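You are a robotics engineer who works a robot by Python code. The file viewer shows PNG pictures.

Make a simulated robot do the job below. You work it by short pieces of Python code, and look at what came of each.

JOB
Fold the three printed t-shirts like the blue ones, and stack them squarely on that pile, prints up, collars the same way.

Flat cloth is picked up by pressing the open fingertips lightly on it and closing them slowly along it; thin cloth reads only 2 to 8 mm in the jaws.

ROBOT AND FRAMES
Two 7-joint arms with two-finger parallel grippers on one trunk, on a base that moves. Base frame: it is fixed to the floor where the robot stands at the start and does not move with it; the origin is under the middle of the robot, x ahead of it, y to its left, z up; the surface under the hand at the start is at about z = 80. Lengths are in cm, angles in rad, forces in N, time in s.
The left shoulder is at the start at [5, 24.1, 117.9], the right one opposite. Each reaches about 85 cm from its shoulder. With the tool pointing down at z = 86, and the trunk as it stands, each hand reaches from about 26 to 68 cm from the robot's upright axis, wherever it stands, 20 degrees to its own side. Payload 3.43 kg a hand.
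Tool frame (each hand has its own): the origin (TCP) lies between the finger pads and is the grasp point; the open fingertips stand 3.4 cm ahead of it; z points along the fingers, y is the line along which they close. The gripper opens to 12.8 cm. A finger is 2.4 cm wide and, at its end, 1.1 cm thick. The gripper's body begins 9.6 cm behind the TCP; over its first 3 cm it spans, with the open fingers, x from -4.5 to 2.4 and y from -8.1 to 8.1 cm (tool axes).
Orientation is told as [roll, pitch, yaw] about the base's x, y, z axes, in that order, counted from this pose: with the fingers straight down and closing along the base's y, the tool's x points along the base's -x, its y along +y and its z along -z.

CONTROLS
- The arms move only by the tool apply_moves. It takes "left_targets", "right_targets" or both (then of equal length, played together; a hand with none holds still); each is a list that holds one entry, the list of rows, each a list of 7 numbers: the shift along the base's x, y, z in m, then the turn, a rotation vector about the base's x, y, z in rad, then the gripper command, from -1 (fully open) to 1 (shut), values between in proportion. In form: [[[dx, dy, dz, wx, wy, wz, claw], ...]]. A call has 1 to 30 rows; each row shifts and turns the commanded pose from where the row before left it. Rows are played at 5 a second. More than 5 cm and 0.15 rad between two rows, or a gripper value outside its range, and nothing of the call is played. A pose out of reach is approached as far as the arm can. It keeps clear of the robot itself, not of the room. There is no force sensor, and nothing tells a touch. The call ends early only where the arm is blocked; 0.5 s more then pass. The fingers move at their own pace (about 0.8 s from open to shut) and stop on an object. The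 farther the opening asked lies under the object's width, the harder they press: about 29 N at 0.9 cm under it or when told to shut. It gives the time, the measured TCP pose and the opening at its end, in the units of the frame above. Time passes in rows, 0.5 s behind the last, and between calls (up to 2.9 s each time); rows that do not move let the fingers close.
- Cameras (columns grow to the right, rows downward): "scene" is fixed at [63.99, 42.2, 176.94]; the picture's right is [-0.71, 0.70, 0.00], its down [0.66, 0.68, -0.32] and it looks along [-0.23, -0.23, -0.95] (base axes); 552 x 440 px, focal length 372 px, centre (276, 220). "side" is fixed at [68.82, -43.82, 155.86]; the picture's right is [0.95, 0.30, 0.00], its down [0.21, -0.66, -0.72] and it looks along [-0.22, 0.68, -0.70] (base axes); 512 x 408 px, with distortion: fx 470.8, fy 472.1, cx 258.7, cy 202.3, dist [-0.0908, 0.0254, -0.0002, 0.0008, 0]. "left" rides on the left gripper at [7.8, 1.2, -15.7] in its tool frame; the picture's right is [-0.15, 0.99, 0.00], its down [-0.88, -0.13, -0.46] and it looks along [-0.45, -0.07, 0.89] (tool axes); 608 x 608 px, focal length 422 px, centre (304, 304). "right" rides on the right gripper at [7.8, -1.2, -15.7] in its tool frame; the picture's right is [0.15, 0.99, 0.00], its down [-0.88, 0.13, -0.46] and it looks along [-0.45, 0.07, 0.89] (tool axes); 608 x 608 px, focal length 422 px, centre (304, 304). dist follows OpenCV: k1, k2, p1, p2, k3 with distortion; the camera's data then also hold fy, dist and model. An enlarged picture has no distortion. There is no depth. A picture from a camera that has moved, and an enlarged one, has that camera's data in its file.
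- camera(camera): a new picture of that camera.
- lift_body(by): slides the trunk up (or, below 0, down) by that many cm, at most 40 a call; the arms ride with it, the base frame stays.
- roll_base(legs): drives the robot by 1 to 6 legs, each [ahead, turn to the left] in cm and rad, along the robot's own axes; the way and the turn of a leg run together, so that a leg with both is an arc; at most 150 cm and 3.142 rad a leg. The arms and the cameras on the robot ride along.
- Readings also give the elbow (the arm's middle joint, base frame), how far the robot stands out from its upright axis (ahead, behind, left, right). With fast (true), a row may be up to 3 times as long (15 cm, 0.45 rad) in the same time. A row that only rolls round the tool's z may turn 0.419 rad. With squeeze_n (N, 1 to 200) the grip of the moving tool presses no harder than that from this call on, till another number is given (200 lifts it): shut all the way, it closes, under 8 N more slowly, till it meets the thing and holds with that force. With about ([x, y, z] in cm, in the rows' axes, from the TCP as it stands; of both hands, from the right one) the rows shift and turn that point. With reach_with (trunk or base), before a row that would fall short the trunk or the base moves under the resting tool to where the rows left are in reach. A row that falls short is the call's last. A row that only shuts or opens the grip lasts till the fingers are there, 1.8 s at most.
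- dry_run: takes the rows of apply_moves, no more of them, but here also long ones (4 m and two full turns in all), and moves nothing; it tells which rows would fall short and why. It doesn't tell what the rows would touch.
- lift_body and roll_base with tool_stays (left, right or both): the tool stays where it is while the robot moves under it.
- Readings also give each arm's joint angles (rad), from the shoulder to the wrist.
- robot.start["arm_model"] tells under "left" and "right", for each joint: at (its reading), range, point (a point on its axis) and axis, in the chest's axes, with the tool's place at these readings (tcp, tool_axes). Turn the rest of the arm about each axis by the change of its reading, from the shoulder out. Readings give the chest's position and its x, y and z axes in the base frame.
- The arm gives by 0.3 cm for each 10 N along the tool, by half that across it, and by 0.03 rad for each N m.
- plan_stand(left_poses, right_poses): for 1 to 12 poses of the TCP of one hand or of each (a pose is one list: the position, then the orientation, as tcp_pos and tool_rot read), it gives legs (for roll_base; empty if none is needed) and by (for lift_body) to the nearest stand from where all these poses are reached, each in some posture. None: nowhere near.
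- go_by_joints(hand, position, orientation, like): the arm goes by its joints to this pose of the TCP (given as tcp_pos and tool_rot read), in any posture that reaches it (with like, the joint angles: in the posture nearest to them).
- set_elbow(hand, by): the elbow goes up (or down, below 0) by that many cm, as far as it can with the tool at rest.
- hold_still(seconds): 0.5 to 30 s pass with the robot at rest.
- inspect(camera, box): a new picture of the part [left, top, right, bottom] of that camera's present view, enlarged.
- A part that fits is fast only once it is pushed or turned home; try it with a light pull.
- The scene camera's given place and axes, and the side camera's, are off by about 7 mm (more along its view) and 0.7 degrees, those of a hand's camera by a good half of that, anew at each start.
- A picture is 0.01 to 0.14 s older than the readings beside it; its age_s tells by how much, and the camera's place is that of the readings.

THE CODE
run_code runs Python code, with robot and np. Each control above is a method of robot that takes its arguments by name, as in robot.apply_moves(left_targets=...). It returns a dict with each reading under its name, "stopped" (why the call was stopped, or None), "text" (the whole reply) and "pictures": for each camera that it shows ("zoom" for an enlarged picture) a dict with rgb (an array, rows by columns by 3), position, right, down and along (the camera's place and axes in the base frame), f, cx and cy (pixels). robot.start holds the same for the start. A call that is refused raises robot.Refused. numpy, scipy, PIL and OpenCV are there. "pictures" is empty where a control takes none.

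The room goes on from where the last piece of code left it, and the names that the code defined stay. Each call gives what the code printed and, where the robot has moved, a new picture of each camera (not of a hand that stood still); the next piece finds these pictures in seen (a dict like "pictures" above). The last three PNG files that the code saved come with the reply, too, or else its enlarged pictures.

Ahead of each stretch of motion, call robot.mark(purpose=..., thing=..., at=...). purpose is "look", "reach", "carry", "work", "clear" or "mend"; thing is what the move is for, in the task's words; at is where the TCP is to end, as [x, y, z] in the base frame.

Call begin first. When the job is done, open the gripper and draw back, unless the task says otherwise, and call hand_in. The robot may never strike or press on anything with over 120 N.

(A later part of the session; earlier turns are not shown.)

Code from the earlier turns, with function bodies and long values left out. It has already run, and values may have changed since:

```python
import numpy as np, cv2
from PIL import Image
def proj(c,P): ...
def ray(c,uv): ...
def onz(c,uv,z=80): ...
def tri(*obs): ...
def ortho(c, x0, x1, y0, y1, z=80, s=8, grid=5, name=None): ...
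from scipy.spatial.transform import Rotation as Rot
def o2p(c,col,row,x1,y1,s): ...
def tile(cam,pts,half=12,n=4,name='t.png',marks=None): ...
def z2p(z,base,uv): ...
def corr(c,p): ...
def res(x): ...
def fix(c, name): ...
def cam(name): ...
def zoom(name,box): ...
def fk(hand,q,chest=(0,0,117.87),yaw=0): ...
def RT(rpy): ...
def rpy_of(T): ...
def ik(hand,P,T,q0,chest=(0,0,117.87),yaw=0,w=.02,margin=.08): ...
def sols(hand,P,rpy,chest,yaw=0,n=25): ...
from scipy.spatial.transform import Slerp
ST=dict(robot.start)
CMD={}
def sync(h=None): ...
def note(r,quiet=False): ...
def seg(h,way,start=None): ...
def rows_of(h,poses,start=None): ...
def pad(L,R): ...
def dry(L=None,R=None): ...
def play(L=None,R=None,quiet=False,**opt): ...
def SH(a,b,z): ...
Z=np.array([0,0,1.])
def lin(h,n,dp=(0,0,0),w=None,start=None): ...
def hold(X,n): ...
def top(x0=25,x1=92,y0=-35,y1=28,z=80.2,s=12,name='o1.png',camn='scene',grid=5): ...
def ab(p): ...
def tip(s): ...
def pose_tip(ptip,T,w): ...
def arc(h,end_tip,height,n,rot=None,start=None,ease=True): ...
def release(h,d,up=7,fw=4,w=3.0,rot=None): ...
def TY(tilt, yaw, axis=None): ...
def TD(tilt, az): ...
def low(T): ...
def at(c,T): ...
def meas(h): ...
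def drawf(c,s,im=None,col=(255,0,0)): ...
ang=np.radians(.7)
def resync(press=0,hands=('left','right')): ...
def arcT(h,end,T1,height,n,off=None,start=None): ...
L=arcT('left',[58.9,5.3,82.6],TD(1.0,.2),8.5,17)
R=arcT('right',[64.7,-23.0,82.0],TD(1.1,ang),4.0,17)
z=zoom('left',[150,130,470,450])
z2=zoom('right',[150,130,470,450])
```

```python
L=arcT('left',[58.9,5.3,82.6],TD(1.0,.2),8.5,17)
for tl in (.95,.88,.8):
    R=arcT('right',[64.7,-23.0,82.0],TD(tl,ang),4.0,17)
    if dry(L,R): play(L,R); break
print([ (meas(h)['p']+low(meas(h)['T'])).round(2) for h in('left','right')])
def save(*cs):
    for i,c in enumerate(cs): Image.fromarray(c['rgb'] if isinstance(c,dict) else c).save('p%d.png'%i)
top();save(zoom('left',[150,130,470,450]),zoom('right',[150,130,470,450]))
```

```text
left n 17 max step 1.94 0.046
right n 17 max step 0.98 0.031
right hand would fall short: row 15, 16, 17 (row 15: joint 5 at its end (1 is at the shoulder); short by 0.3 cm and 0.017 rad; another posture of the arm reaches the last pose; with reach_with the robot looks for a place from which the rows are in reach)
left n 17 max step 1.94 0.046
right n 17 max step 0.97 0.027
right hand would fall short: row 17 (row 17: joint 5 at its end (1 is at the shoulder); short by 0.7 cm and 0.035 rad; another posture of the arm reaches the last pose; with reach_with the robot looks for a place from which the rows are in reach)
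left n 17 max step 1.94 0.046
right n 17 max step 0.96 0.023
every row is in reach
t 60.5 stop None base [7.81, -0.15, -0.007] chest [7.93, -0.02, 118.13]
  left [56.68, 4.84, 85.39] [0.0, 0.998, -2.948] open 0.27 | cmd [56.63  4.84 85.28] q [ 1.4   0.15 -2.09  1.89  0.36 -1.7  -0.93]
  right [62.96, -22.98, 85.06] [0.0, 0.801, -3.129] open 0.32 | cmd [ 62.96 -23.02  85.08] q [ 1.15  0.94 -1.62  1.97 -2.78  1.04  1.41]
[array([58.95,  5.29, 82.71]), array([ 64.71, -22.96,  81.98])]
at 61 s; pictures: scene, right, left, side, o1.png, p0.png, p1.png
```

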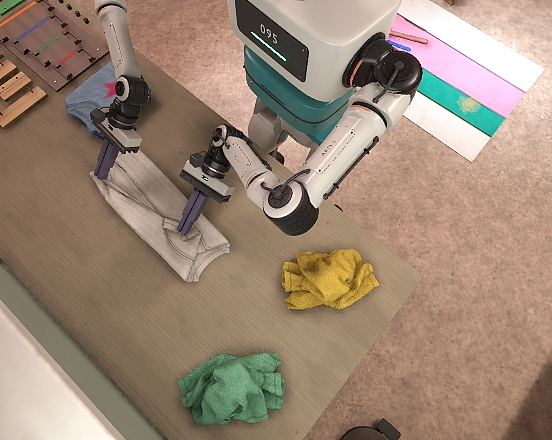

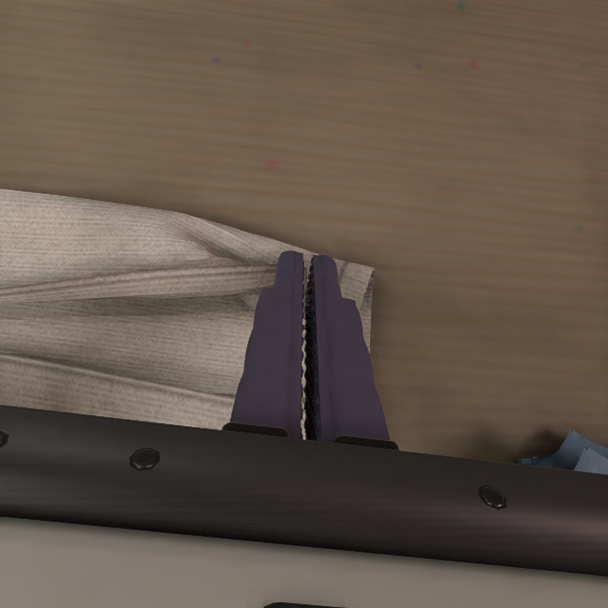

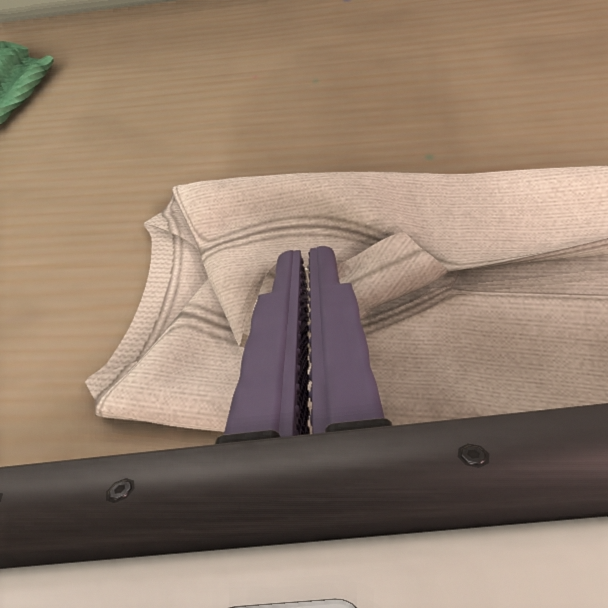

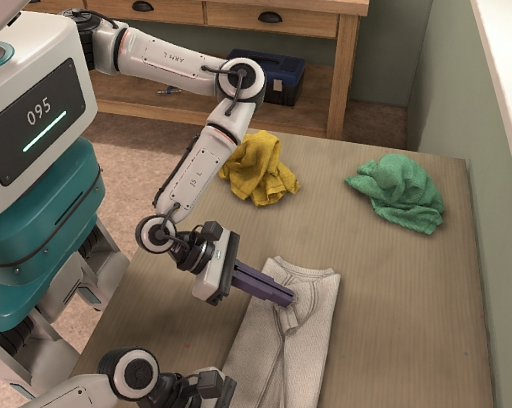

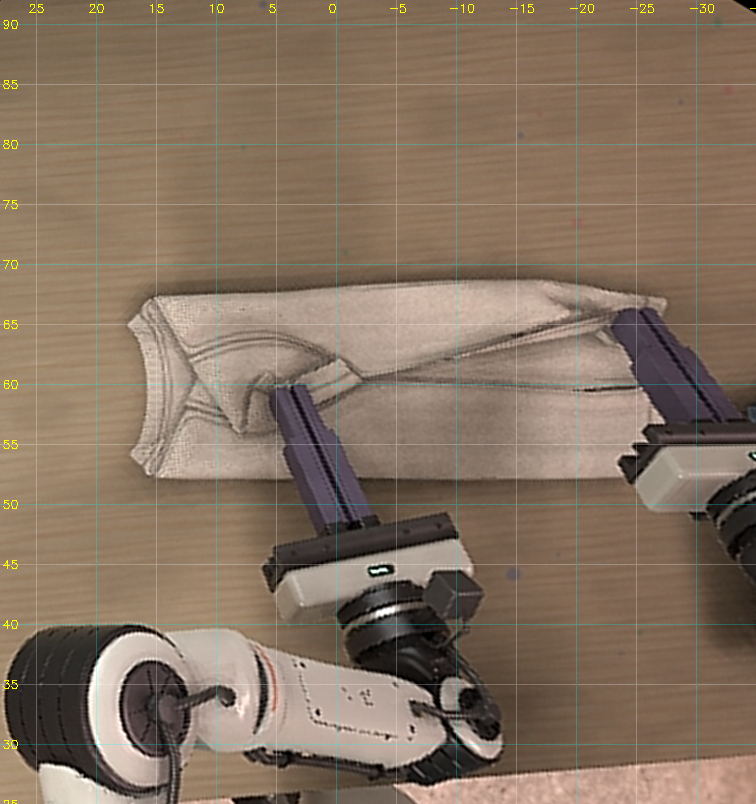

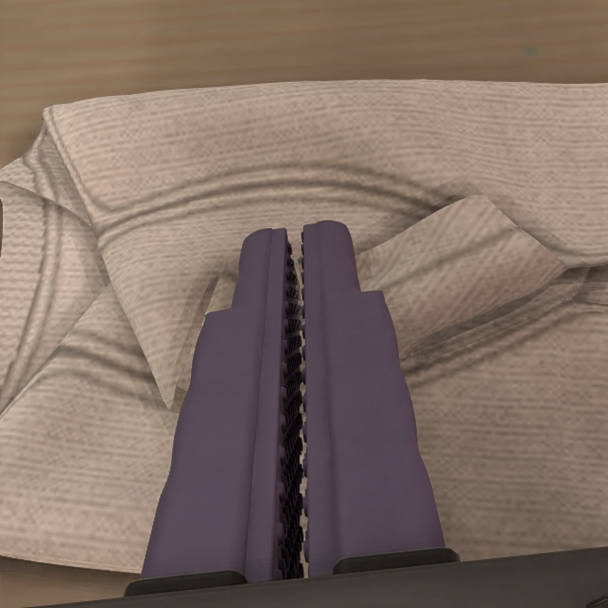

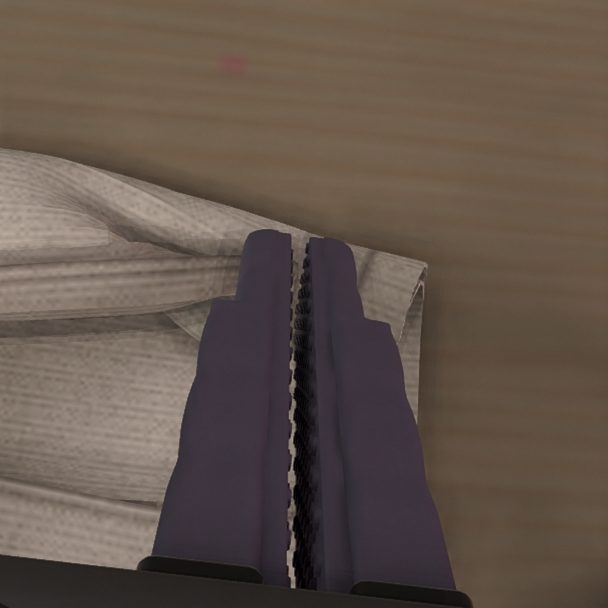

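```python
robot.mark(purpose='mend',thing='grey t-shirt, reset the far fold line',at=[61,5,91])
TL=TD(1.05,.1);TR=TD(.85,ang)
L=seg('left',[(5,at([65,5.4,91],TL),TL,None),(4,at([71,5.5,90.6],TL),None,None)])
R=seg('right',[(5,at([67,-23,85.6],TR),TR,None),(4,at([70.8,-23,85.0],TR),None,None)])
if dry(L,R): play(L,R)
top();save(zoom('side',[220,230,400,408]),cam('right'))
```

```text
left n 9 max step 2.76 0.022
right n 9 max step 1.2 0.01
every row is in reach
t 63.1 stop None base [7.8, -0.15, -0.007] chest [7.94, -0.04, 118.15]
  left [68.56, 5.23, 93.07] [0.004, 1.045, -3.041] open 0.26 | cmd [68.56  5.26 93.16] q [ 1.57  0.26 -2.    1.71  0.42 -1.35 -1.21]
  right [68.97, -23.27, 87.91] [-0.005, 0.851, -3.131] open 0.32 | cmd [ 68.91 -23.02  88.  ] q [ 1.22  0.87 -1.58  1.8  -2.7   0.97  1.32]
at 64 s; pictures: scene, right, left, side, o1.png, p0.png, p1.png
```

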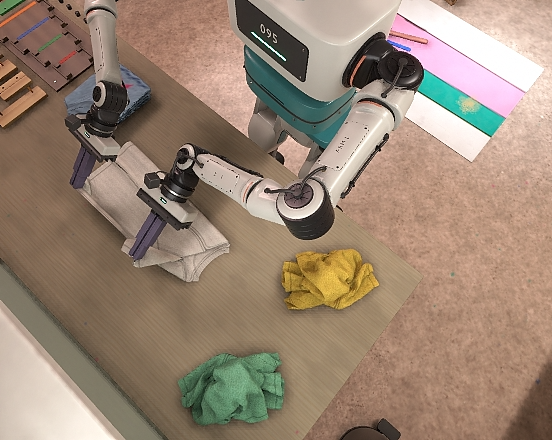

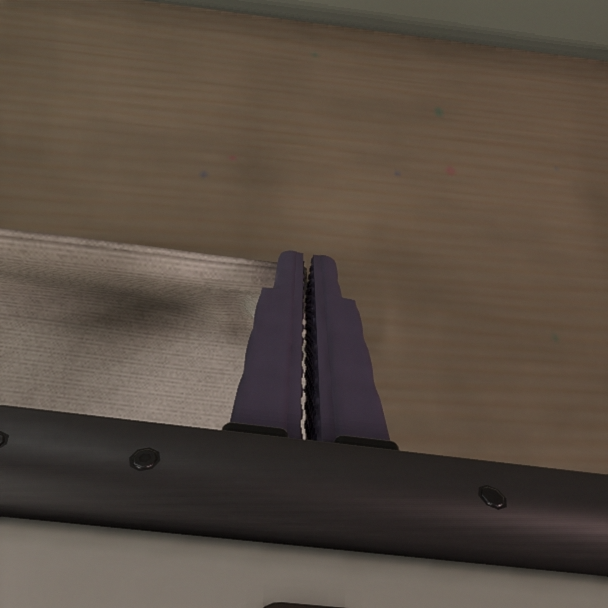

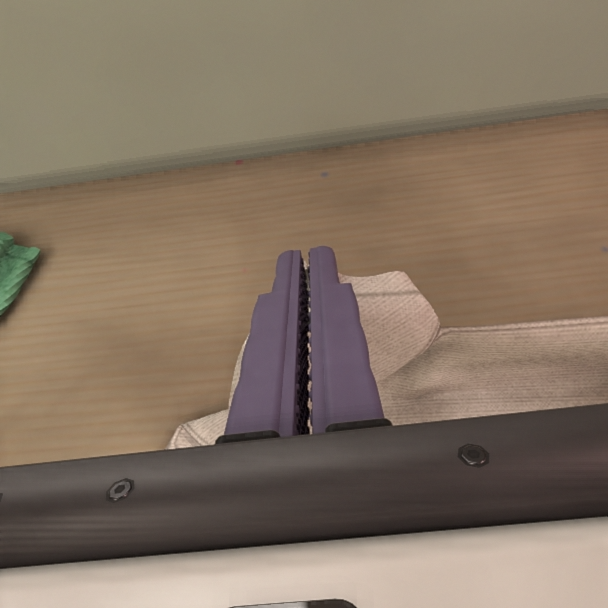

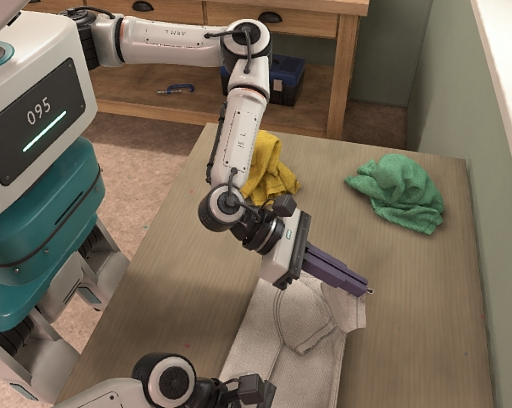

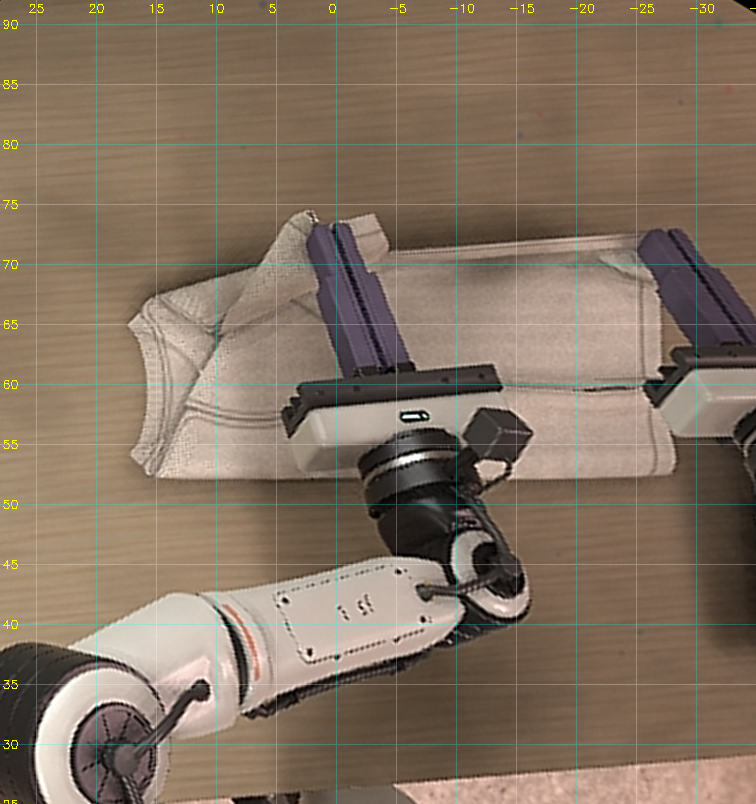

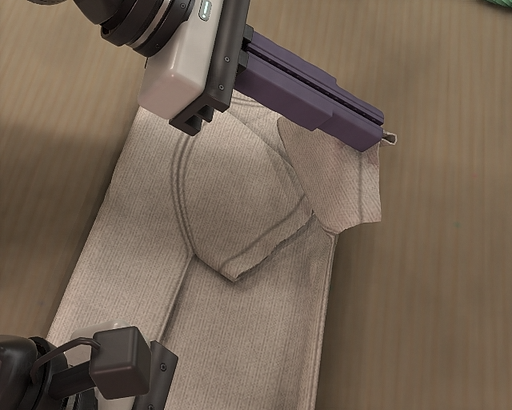

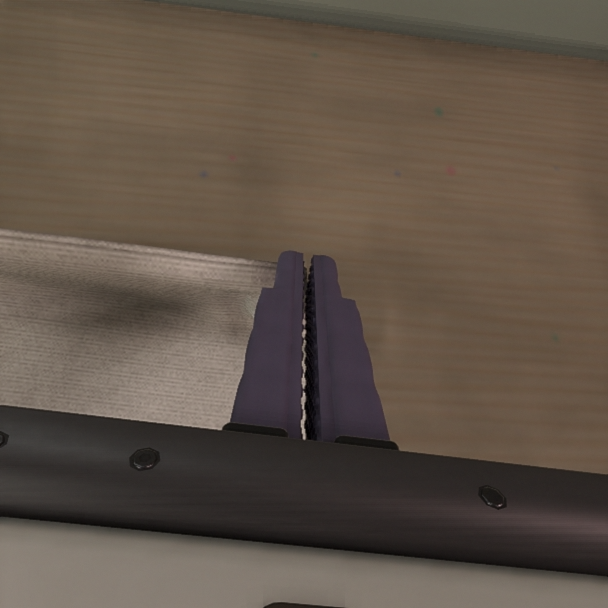

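```python
robot.mark(purpose='work',thing='grey t-shirt, fold far side',at=[60,5,92])
TL0=TD(.8,-.1);TL=TD(1.15,.1);TR=TD(.88,ang)
L=seg('left',[(5,at([77.5,5.8,86.3],TL0),TL0,None),(5,at([71,6,90.3],TD(1.05,.05)),TD(1.05,.05),None),(4,at([65.3,6,89.2],TL),TL,None)])
R=seg('right',[(5,at([71.5,-23,84.3],TR),TR,None),(5,at([69.5,-23,85.2],TR),TR,None),(4,at([66.3,-23,84.4],TR),None,None)])
if dry(L,R): play(L,R)
top();save(zoom('side',[220,230,400,408]),zoom('scene',[70,130,170,215]))
```

```text
left n 14 max step 2.93 0.064
right n 14 max step 1.01 0.006
every row is in reach
t 67.7 stop None base [7.81, -0.15, -0.007] chest [7.98, 0.05, 117.88]
  left [62.55, 5.88, 91.58] [0.003, 1.146, -3.041] open 0.26 | cmd [62.62  5.73 91.5 ] q [ 1.51  0.26 -2.08  1.9   0.24 -1.59 -1.04]
  right [64.37, -23.19, 87.15] [0.005, 0.879, -3.125] open 0.32 | cmd [ 64.32 -23.02  87.34] q [ 1.16  0.95 -1.6   1.98 -2.85  1.04  1.43]
at 69 s; pictures: scene, right, left, side, o1.png, p0.png, p1.png
```

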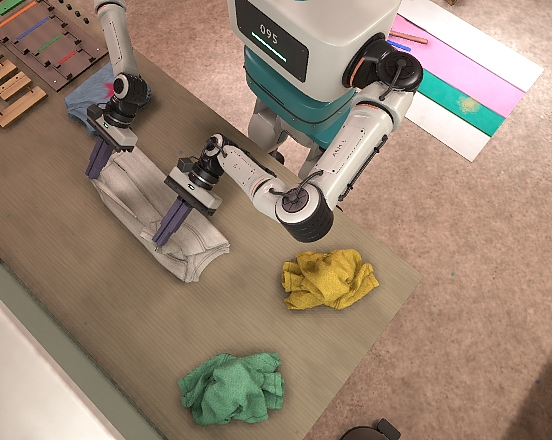

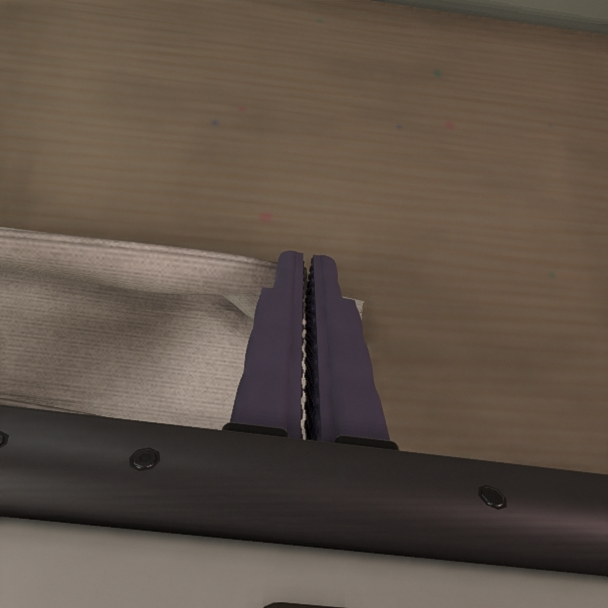

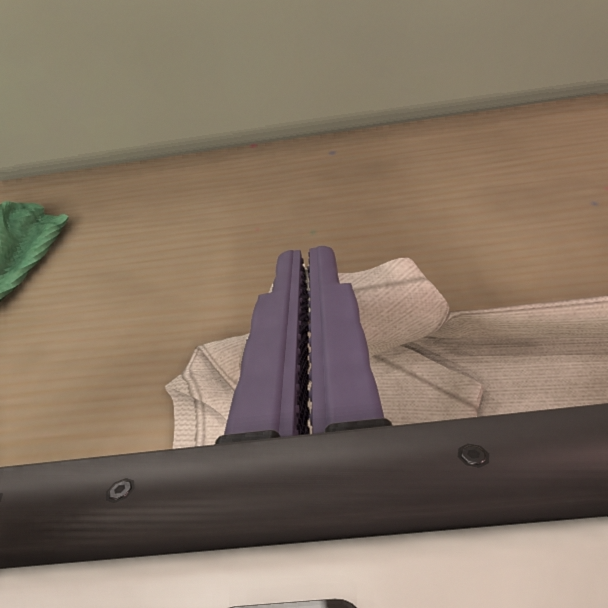

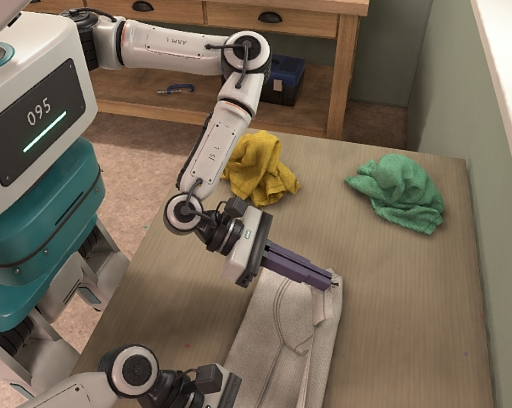

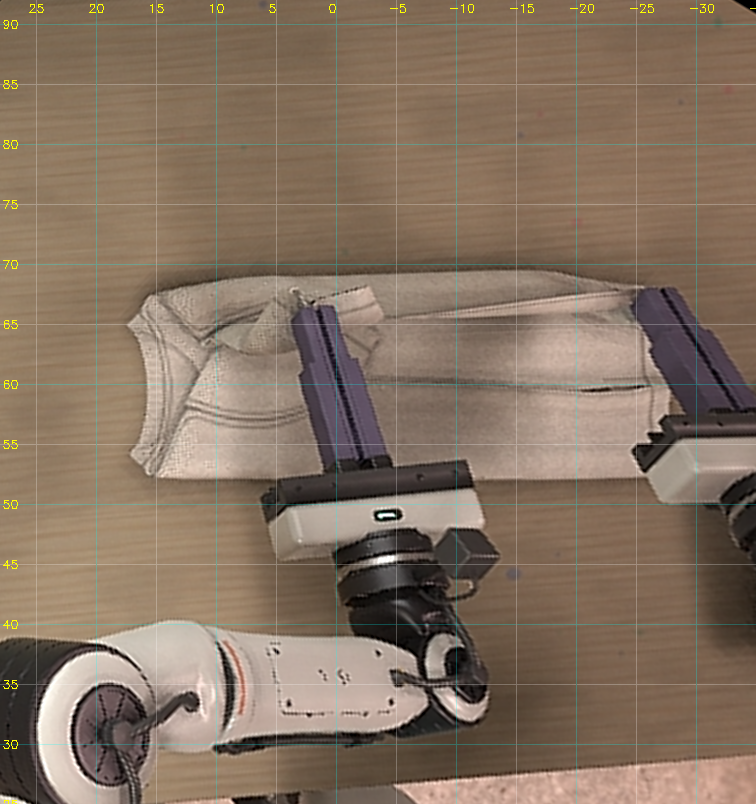

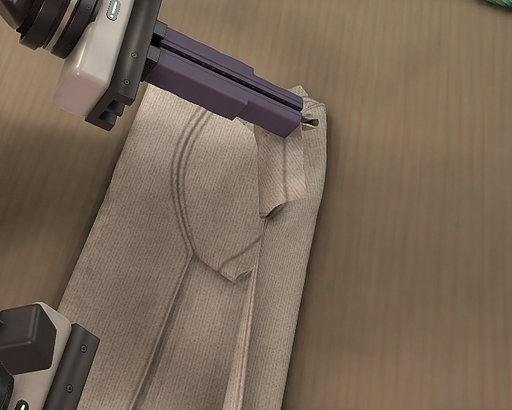

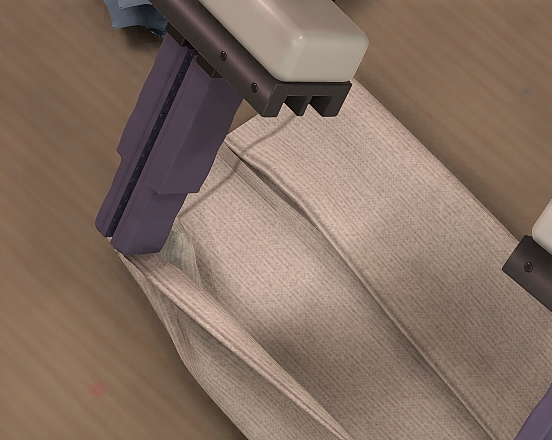

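```python
robot.mark(purpose='clear',thing='grey t-shirt, far side',at=[55,5,90])
pl=CMD['left']['p'];pr=CMD['right']['p']
L=seg('left',[(1,pl,None,.7),(2,pl+[-1.2,0,-.3],None,.7),(2,pl+[-3.6,0,-1.3],None,1.1),(2,pl+[-6.5,0,-2.2],None,2.2),(2,pl+[-8,0,-2],None,3)])
R=seg('right',[(1,pr,None,.75),(2,pr+[-.6,0,-.2],None,.75),(2,pr+[-1.8,0,-.7],TD(.84,ang),1.15),(2,pr+[-3.6,0,-.8],TD(.76,ang),2.2),(2,pr+[-4.5,0,.3],TD(.7,ang),3)])
if dry(L,R): play(L,R)
top();save(zoom('side',[220,230,400,408]),zoom('scene',[70,130,170,215]))
```

```text
left n 9 max step 1.63 0.0
right n 9 max step 0.93 0.04
every row is in reach
t 71.9 stop None base [7.81, -0.15, -0.007] chest [7.83, -0.09, 117.72]
  left [54.63, 5.69, 89.57] [0.009, 1.146, -3.038] open 3.05 | cmd [54.62  5.73 89.5 ] q [ 1.44  0.21 -2.14  2.09  0.19 -1.83 -0.94]
  right [59.81, -23.12, 87.41] [-0.003, 0.703, -3.131] open 3.0 | cmd [ 59.82 -23.02  87.64] q [ 1.26  1.   -1.64  2.1  -2.58  1.13  1.35]
at 72 s; pictures: scene, right, left, side, o1.png, p0.png, p1.png
```

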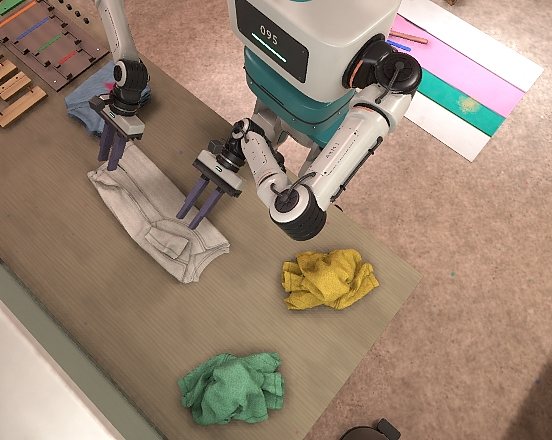

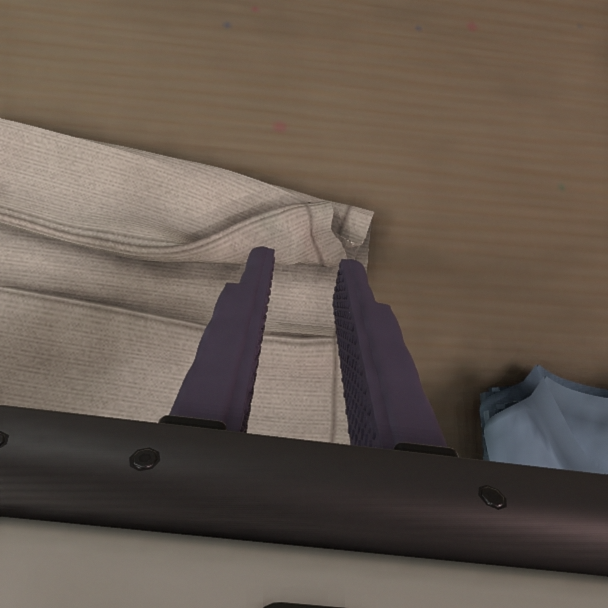

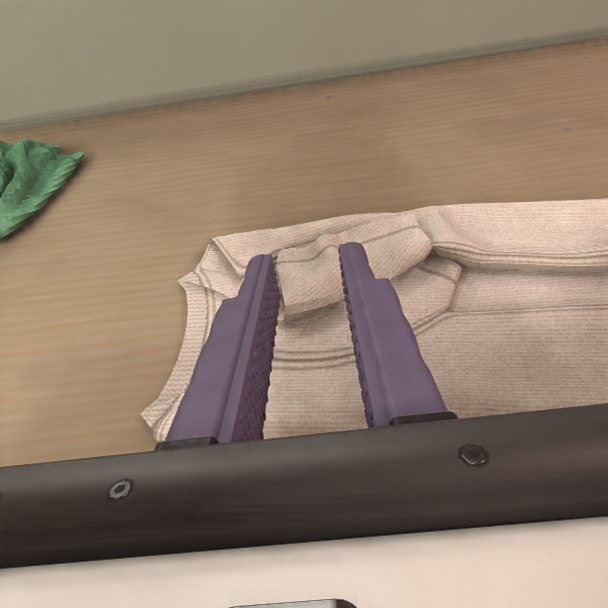

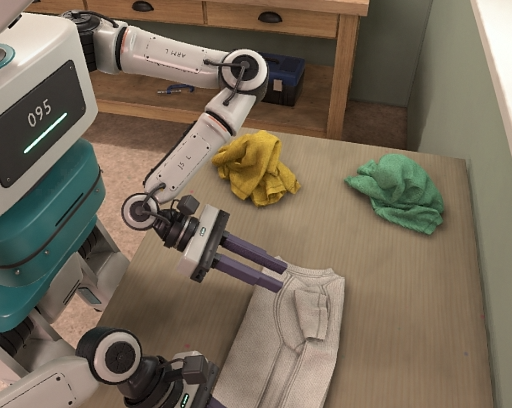

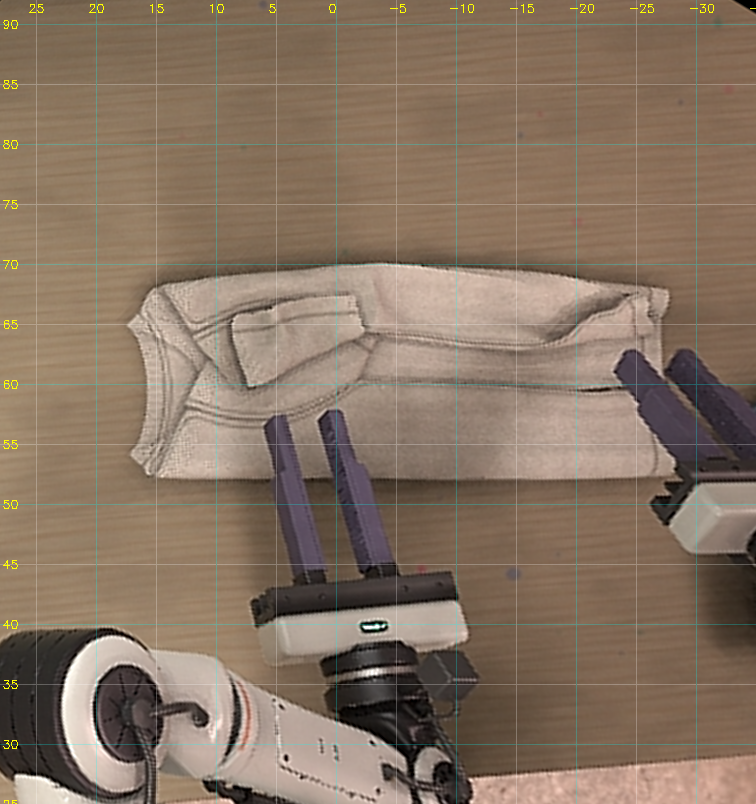

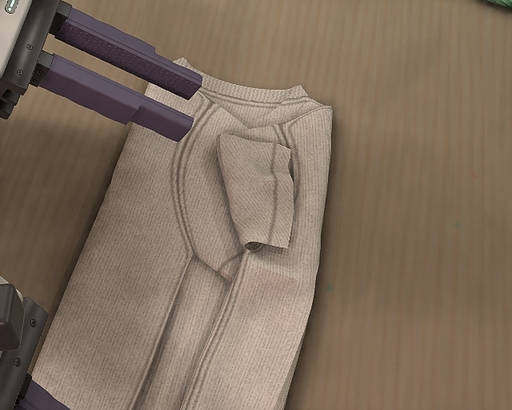

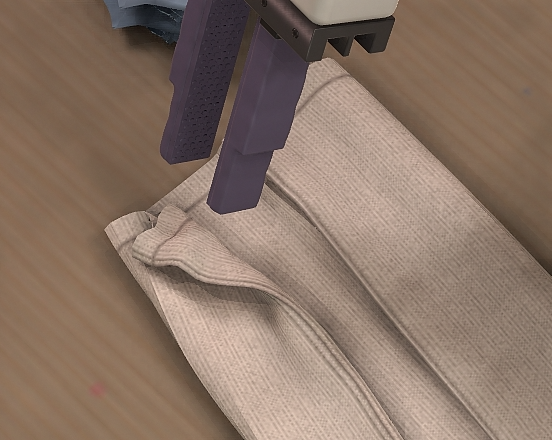

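```python
a=zoom('side',[280,265,355,345]); b=zoom('left',[250,170,470,350]); c=zoom('scene',[135,205,205,270]);save(a,b,c)
```

```text
at 72 s; pictures: p0.png, p1.png, p2.png
```

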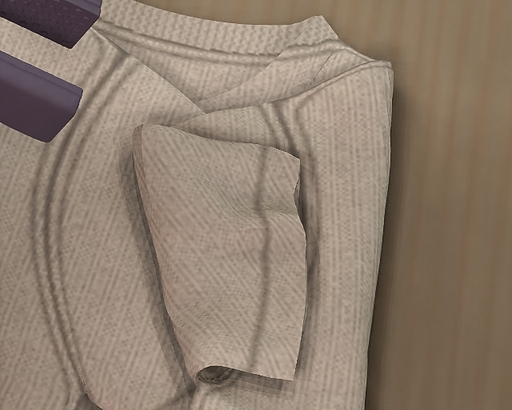

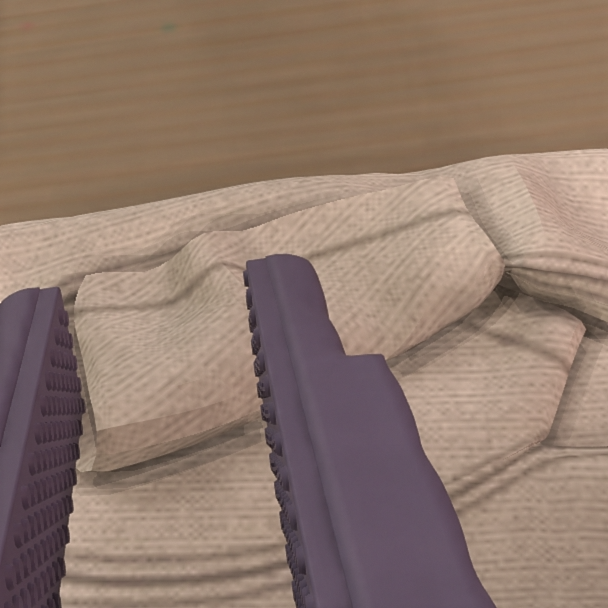

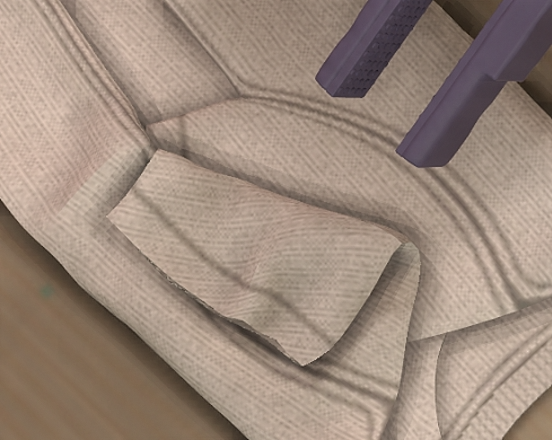

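```python
d=zoom('right',[200,150,400,350]); e=zoom('scene',[80,150,140,205]);save(d,e)
```

```text
at 72 s; pictures: p0.png, p1.png
```

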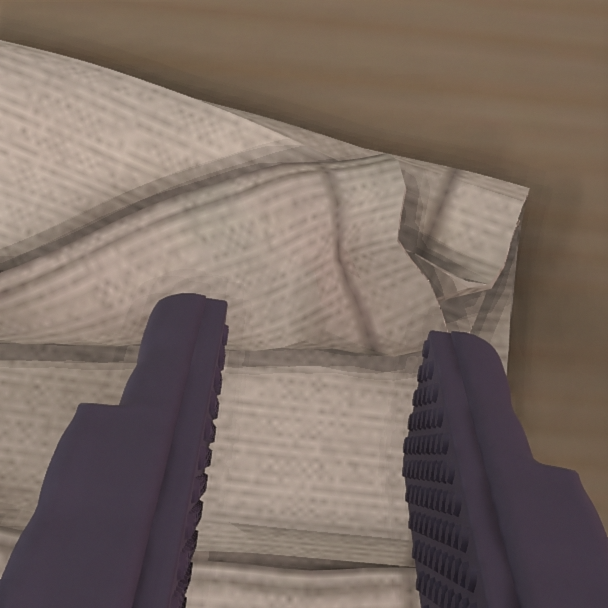

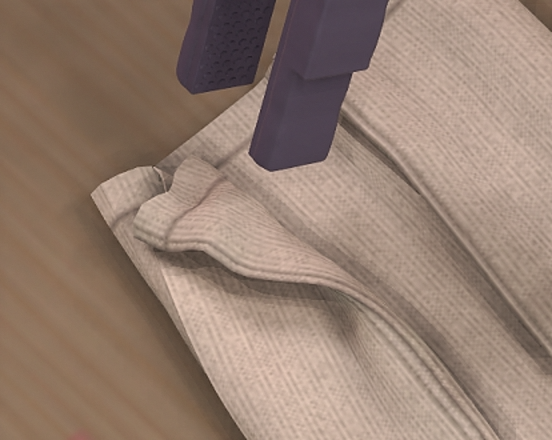

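```python
print('cuff tipF',tri((a,(299,158)),(b,(86,275)),(c,(304,365))))
print('cuff tipG',tri((a,(293,380)),(b,(455,177)),(c,(106,217))))
print('cuff mid',tri((a,(302,221)),(b,(205,232)),(c,(236,322))))
print('armpit',tri((a,(200,376)),(b,(503,268)),(c,(152,156))))
print('crest',tri((a,(143,125)),(b,(97,432)),(c,(402,242))))
print('shoulder',tri((a,(392,65)),(cam('scene'),(191,283))))
print('hem corner',tri((d,(395,157)),(e,(136,232))),'seam',tri((d,(325,167)),(e,(166,246))),'fold end',tri((d,(528,188)),(e,(91,192))))
```

```text
cuff tipF (array([65.64,  9.01, 82.13]), [0.13, 0.17, 0.15])
cuff tipG (array([67.35, -0.45, 83.01]), [0.15, 0.15, 0.13])
cuff mid (array([66.38,  6.  , 82.63]), [0.15, 0.23, 0.23])
armpit (array([64.41, -1.21, 82.78]), [0.18, 0.05, 0.15])
crest (array([59.89,  8.16, 82.89]), [0.15, 0.17, 0.12])
shoulder (array([67.3 , 16.23, 79.38]), [0.73, 0.73])
hem corner (array([ 67.5 , -24.04,  82.2 ]), [0.11, 0.11]) seam (array([ 67.04, -22.78,  82.31]), [0.06, 0.06]) fold end (array([ 67.71, -26.81,  81.54]), [0.05, 0.05])
at 72 s; pictures: none, as the robot has not moved
```

```python
resync()
robot.mark(purpose='mend',thing='grey t-shirt, smooth the far cuff and hem corner',at=[56,4,86])
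TL=TD(.25,.15);TR=TD(.2,ang)
L=seg('left',[(8,at([67.5,5.0,85.5],TL),TL,2.6),(3,at([68.3,5.0,82.2],TL),None,None),(4,at([63.5,4.5,82.1],TL),None,None),(6,at([55.5,3.6,81.7],TL),None,None),(3,at([54.5,3.6,86],TL),None,None)])
R=seg('right',[(8,at([67.5,-22,85.5],TR),TR,2.0),(3,at([68.3,-22,82.0],TR),None,None),(4,at([65,-22,81.9],TR),None,None),(6,at([60.0,-22,81.6],TR),None,None),(3,at([59,-22,86],TR),None,None)])
if dry(L,R): play(L,R)
top();save(zoom('side',[220,230,400,408]),zoom('scene',[70,130,170,215]))
```

```text
left n 24 max step 2.51 0.112
right n 24 max step 2.03 0.063
every row is in reach
t 77.3 stop None base [7.81, -0.15, -0.007] chest [7.93, 0.02, 118.03]
  left [54.48, 3.68, 89.6] [-0.004, 0.248, -2.992] open 2.63 | cmd [54.59  3.61 89.53] q [ 1.55  0.32 -1.72  1.75  1.27 -1.43 -1.52]
  right [59.43, -22.18, 89.7] [0.005, 0.198, -3.126] open 2.03 | cmd [ 59.23 -22.    89.52] q [ 1.46  0.81 -1.59  1.75 -1.83  1.38  0.95]
at 77 s; pictures: scene, right, left, side, o1.png, p0.png, p1.png
```

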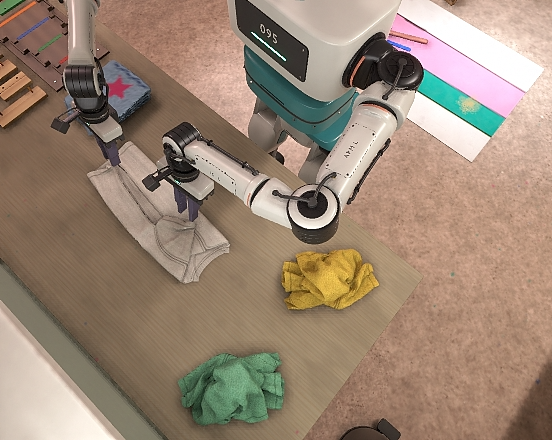

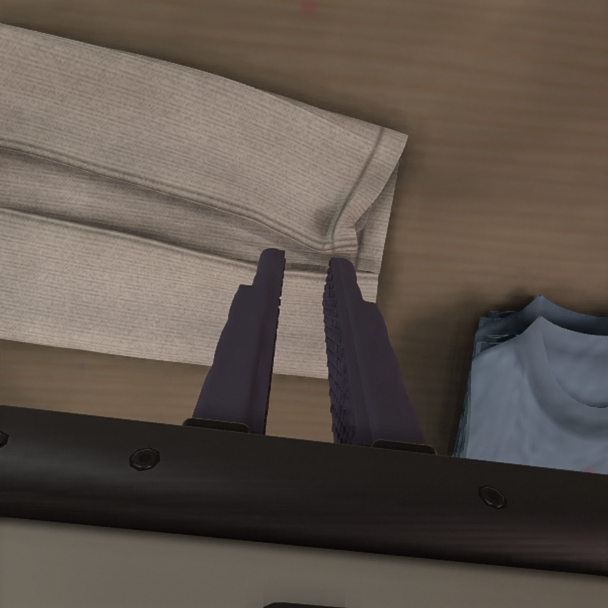

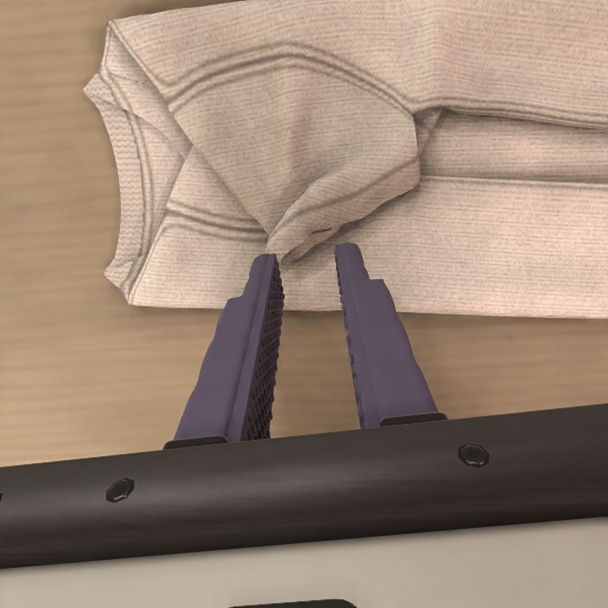

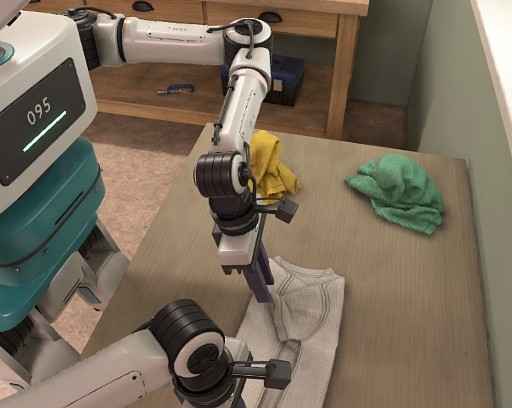

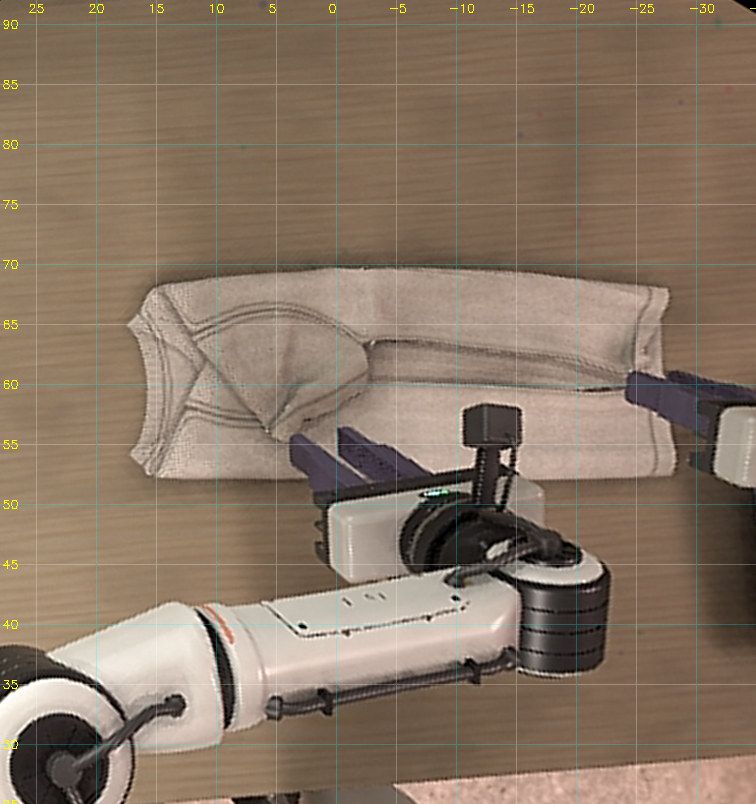

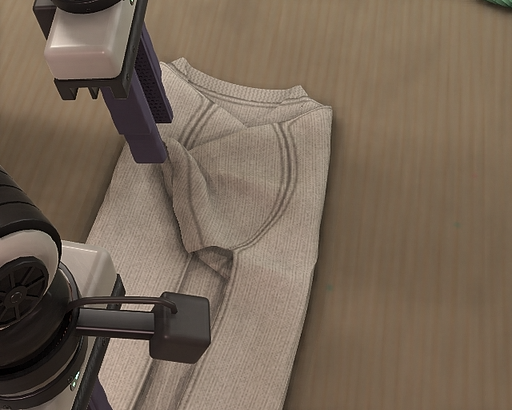

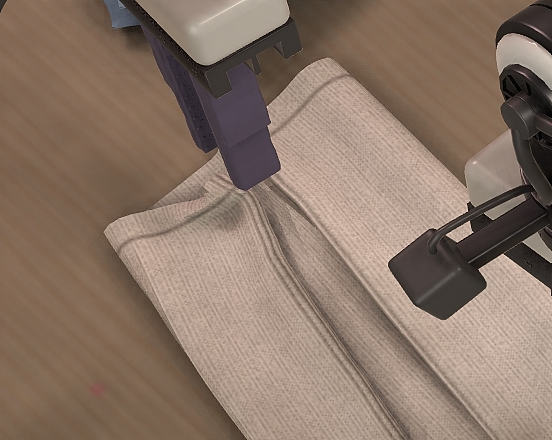

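```python
def lean(T0,az,tilt):
    ax=np.array([-np.sin(az),np.cos(az),0]); return Rot.from_rotvec(-ax*tilt).as_matrix()@T0
def chk(h,poses,yaw,base=(7.8,0),q=None):
    q=np.array(ST[h+'_joint angles']) if q is None else q
    for p,T in poses:
        q,e=ik(h,np.array(p,float),T,q,(base[0],base[1],117.9),yaw,w=.01,margin=.05)
        print('  ',np.round(p,1),'err %.2f'%e,q.round(2),fk(h,q,(base[0],base[1],117.9),yaw)[2][3].round(0))
T180=RT([0,0,-np.pi]);T90=RT([0,0,-np.pi/2+.1])
for yaw in(0,.2):
    print(yaw)
    chk('right',[([60.3,-25,83.6],T180),([60,-6,95],T180),([60,11,86],T180),([60,12,86],lean(T180,-np.pi/2,.2)),([61,-6,83],lean(T180,np.pi/2,.85)),([61,0,110],T180),([58,-42,108],T90),([48,-43,97],lean(T90,.1,.5)),([38,-44,86],lean(T90,.1,.85)),([33,-44.5,88],lean(T90,.1,.85))],yaw)
save(zoom('right',[250,100,450,330]),zoom('scene',[80,135,145,195]))
ortho(cam('right'),48,74,-36,-10,z=81,s=28,grid=1,name='o1.png');
```

```text
0
   [ 60.3 -25.   83.6] err 0.00 [ 1.37  0.72 -1.6   1.43 -1.7   1.39  0.72] [ 37. -43. 113.]
   [60 -6 95] err 0.00 [ 1.56  0.28 -1.53  1.33 -1.59  1.61  1.04] [ 43. -31. 118.]
   [60 11 86] err 0.00 [ 1.41 -0.33 -1.61  0.61 -1.67  1.45  0.95] [ 41. -12. 113.]
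   [60 12 86] err 3.39 [ 1.39 -0.35 -1.57  0.68 -1.83  1.58  1.04] [ 41. -12. 113.]
   [61 -6 83] err 0.00 [ 0.86  0.51 -0.97  1.24 -1.43  1.15  0.36] [ 35. -38. 101.]
   [ 61   0 110] err 0.00 [ 1.72 -0.01 -1.24  0.95 -1.64  1.93  0.97] [ 43. -22. 123.]
   [ 58 -42 108] err 0.00 [ 1.67  1.   -1.27  1.33 -1.61  1.96 -1.34] [ 31. -49. 120.]
   [ 48 -43  97] err 0.00 [ 1.57  1.77 -1.58  2.2  -1.75  1.1  -1.19] [  9. -55. 118.]
   [ 38 -44  86] err 0.00 [ 1.7   2.32 -2.31  2.32 -2.19  0.33 -1.46] [ -7. -48. 114.]
   [ 33.  -44.5  88. ] err 0.00 [ 1.28  2.37 -2.14  2.38 -2.13  0.05 -1.47] [ -8. -47. 123.]
0.2
   [ 60.3 -25.   83.6] err 0.00 [ 1.35  1.06 -1.62  1.66 -1.7   1.34  0.82] [ 39. -45. 114.]
   [60 -6 95] err 0.00 [ 1.57  0.6  -1.55  1.59 -1.57  1.59  1.18] [ 47. -33. 118.]
   [60 11 86] err 0.00 [ 1.43  0.05 -1.62  1.05 -1.67  1.45  1.21] [ 48. -16. 113.]
   [60 12 86] err 0.00 [ 1.44 -0.19 -1.68  0.71 -1.68  1.6   1.12] [ 45.  -9. 114.]
   [61 -6 83] err 0.00 [ 0.84  0.89 -1.12  1.49 -1.21  0.91  0.39] [ 38. -42. 105.]
   [ 61   0 110] err 0.00 [ 1.79  0.35 -1.4   1.27 -1.44  1.86  1.16] [ 48. -25. 125.]
   [ 58 -42 108] err 0.00 [ 1.81  1.36 -1.42  1.52 -1.54  1.96 -1.3 ] [ 31. -50. 120.]
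   [ 48 -43  97] err 0.00 [ 1.89  2.17 -1.76  2.29 -1.77  1.26 -1.34] [  8. -52. 112.]
   [ 38 -44  86] err 0.00 [ 1.24  2.43 -2.25  2.3  -1.39 -0.11 -2.17] [  0. -48. 124.]
   [ 33.  -44.5  88. ] err 0.00 [ 0.87  2.43 -2.23  2.33 -1.84 -0.45 -1.7 ] [  4. -47. 131.]
at 77 s; pictures: p0.png, p1.png, o1.png
```

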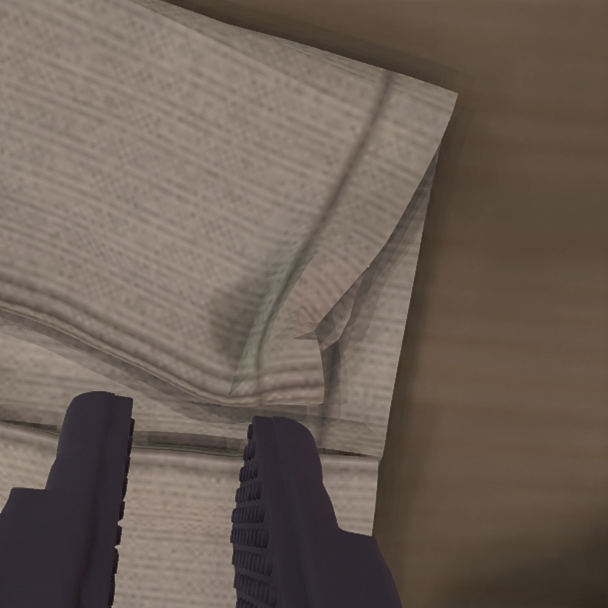

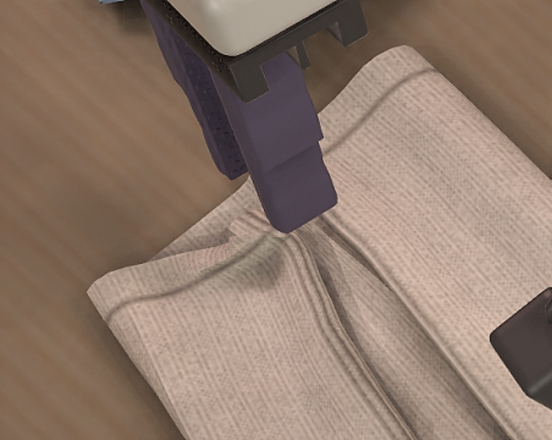

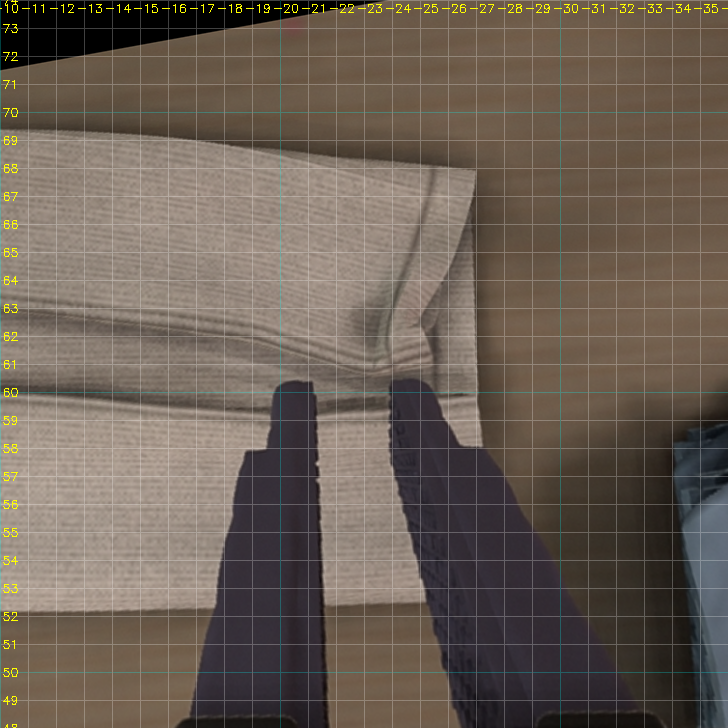

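```python
resync()
robot.mark(purpose='reach',thing='grey t-shirt, middle of the hem',at=[60.25,-24.8,83.7])
TR=RT([0,0,-np.pi])
R=seg('right',[(6,[60.25,-24.8,86.5],TR,3.6),(3,[60.25,-24.8,84.6],None,None)])
L=seg('left',[(3,[53,8,94],None,None),(6,[47,25,102],RT([0,0,-2.4]),5)])
if dry(L,R): play(L,R)
Rn=cam('right'); im=ortho(Rn,52,68,-33,-17,z=80.8,s=40,grid=1,name='o1.png');save(drawf(zoom('right',[200,180,420,400]),meas('right')))
```

```text
left n 9 max step 4.04 0.107
right n 9 max step 0.88 0.033
every row is in reach
t 79.6 stop None base [7.81, -0.15, -0.007] chest [7.79, -0.08, 117.72]
  left [47.12, 24.96, 101.86] [0.006, 0.0, -2.401] open 5.04 | cmd [ 47.  25. 102.] q [ 1.77  1.03 -1.54  2.06  1.75 -1.7  -1.36]
  right [60.08, -24.72, 84.47] [-0.002, -0.002, 3.141] open 3.62 | cmd [ 60.25 -24.8   84.6 ] q [ 1.39  0.73 -1.6   1.46 -1.69  1.41  0.74]
at 80 s; pictures: scene, right, left, side, o1.png, p0.png
```

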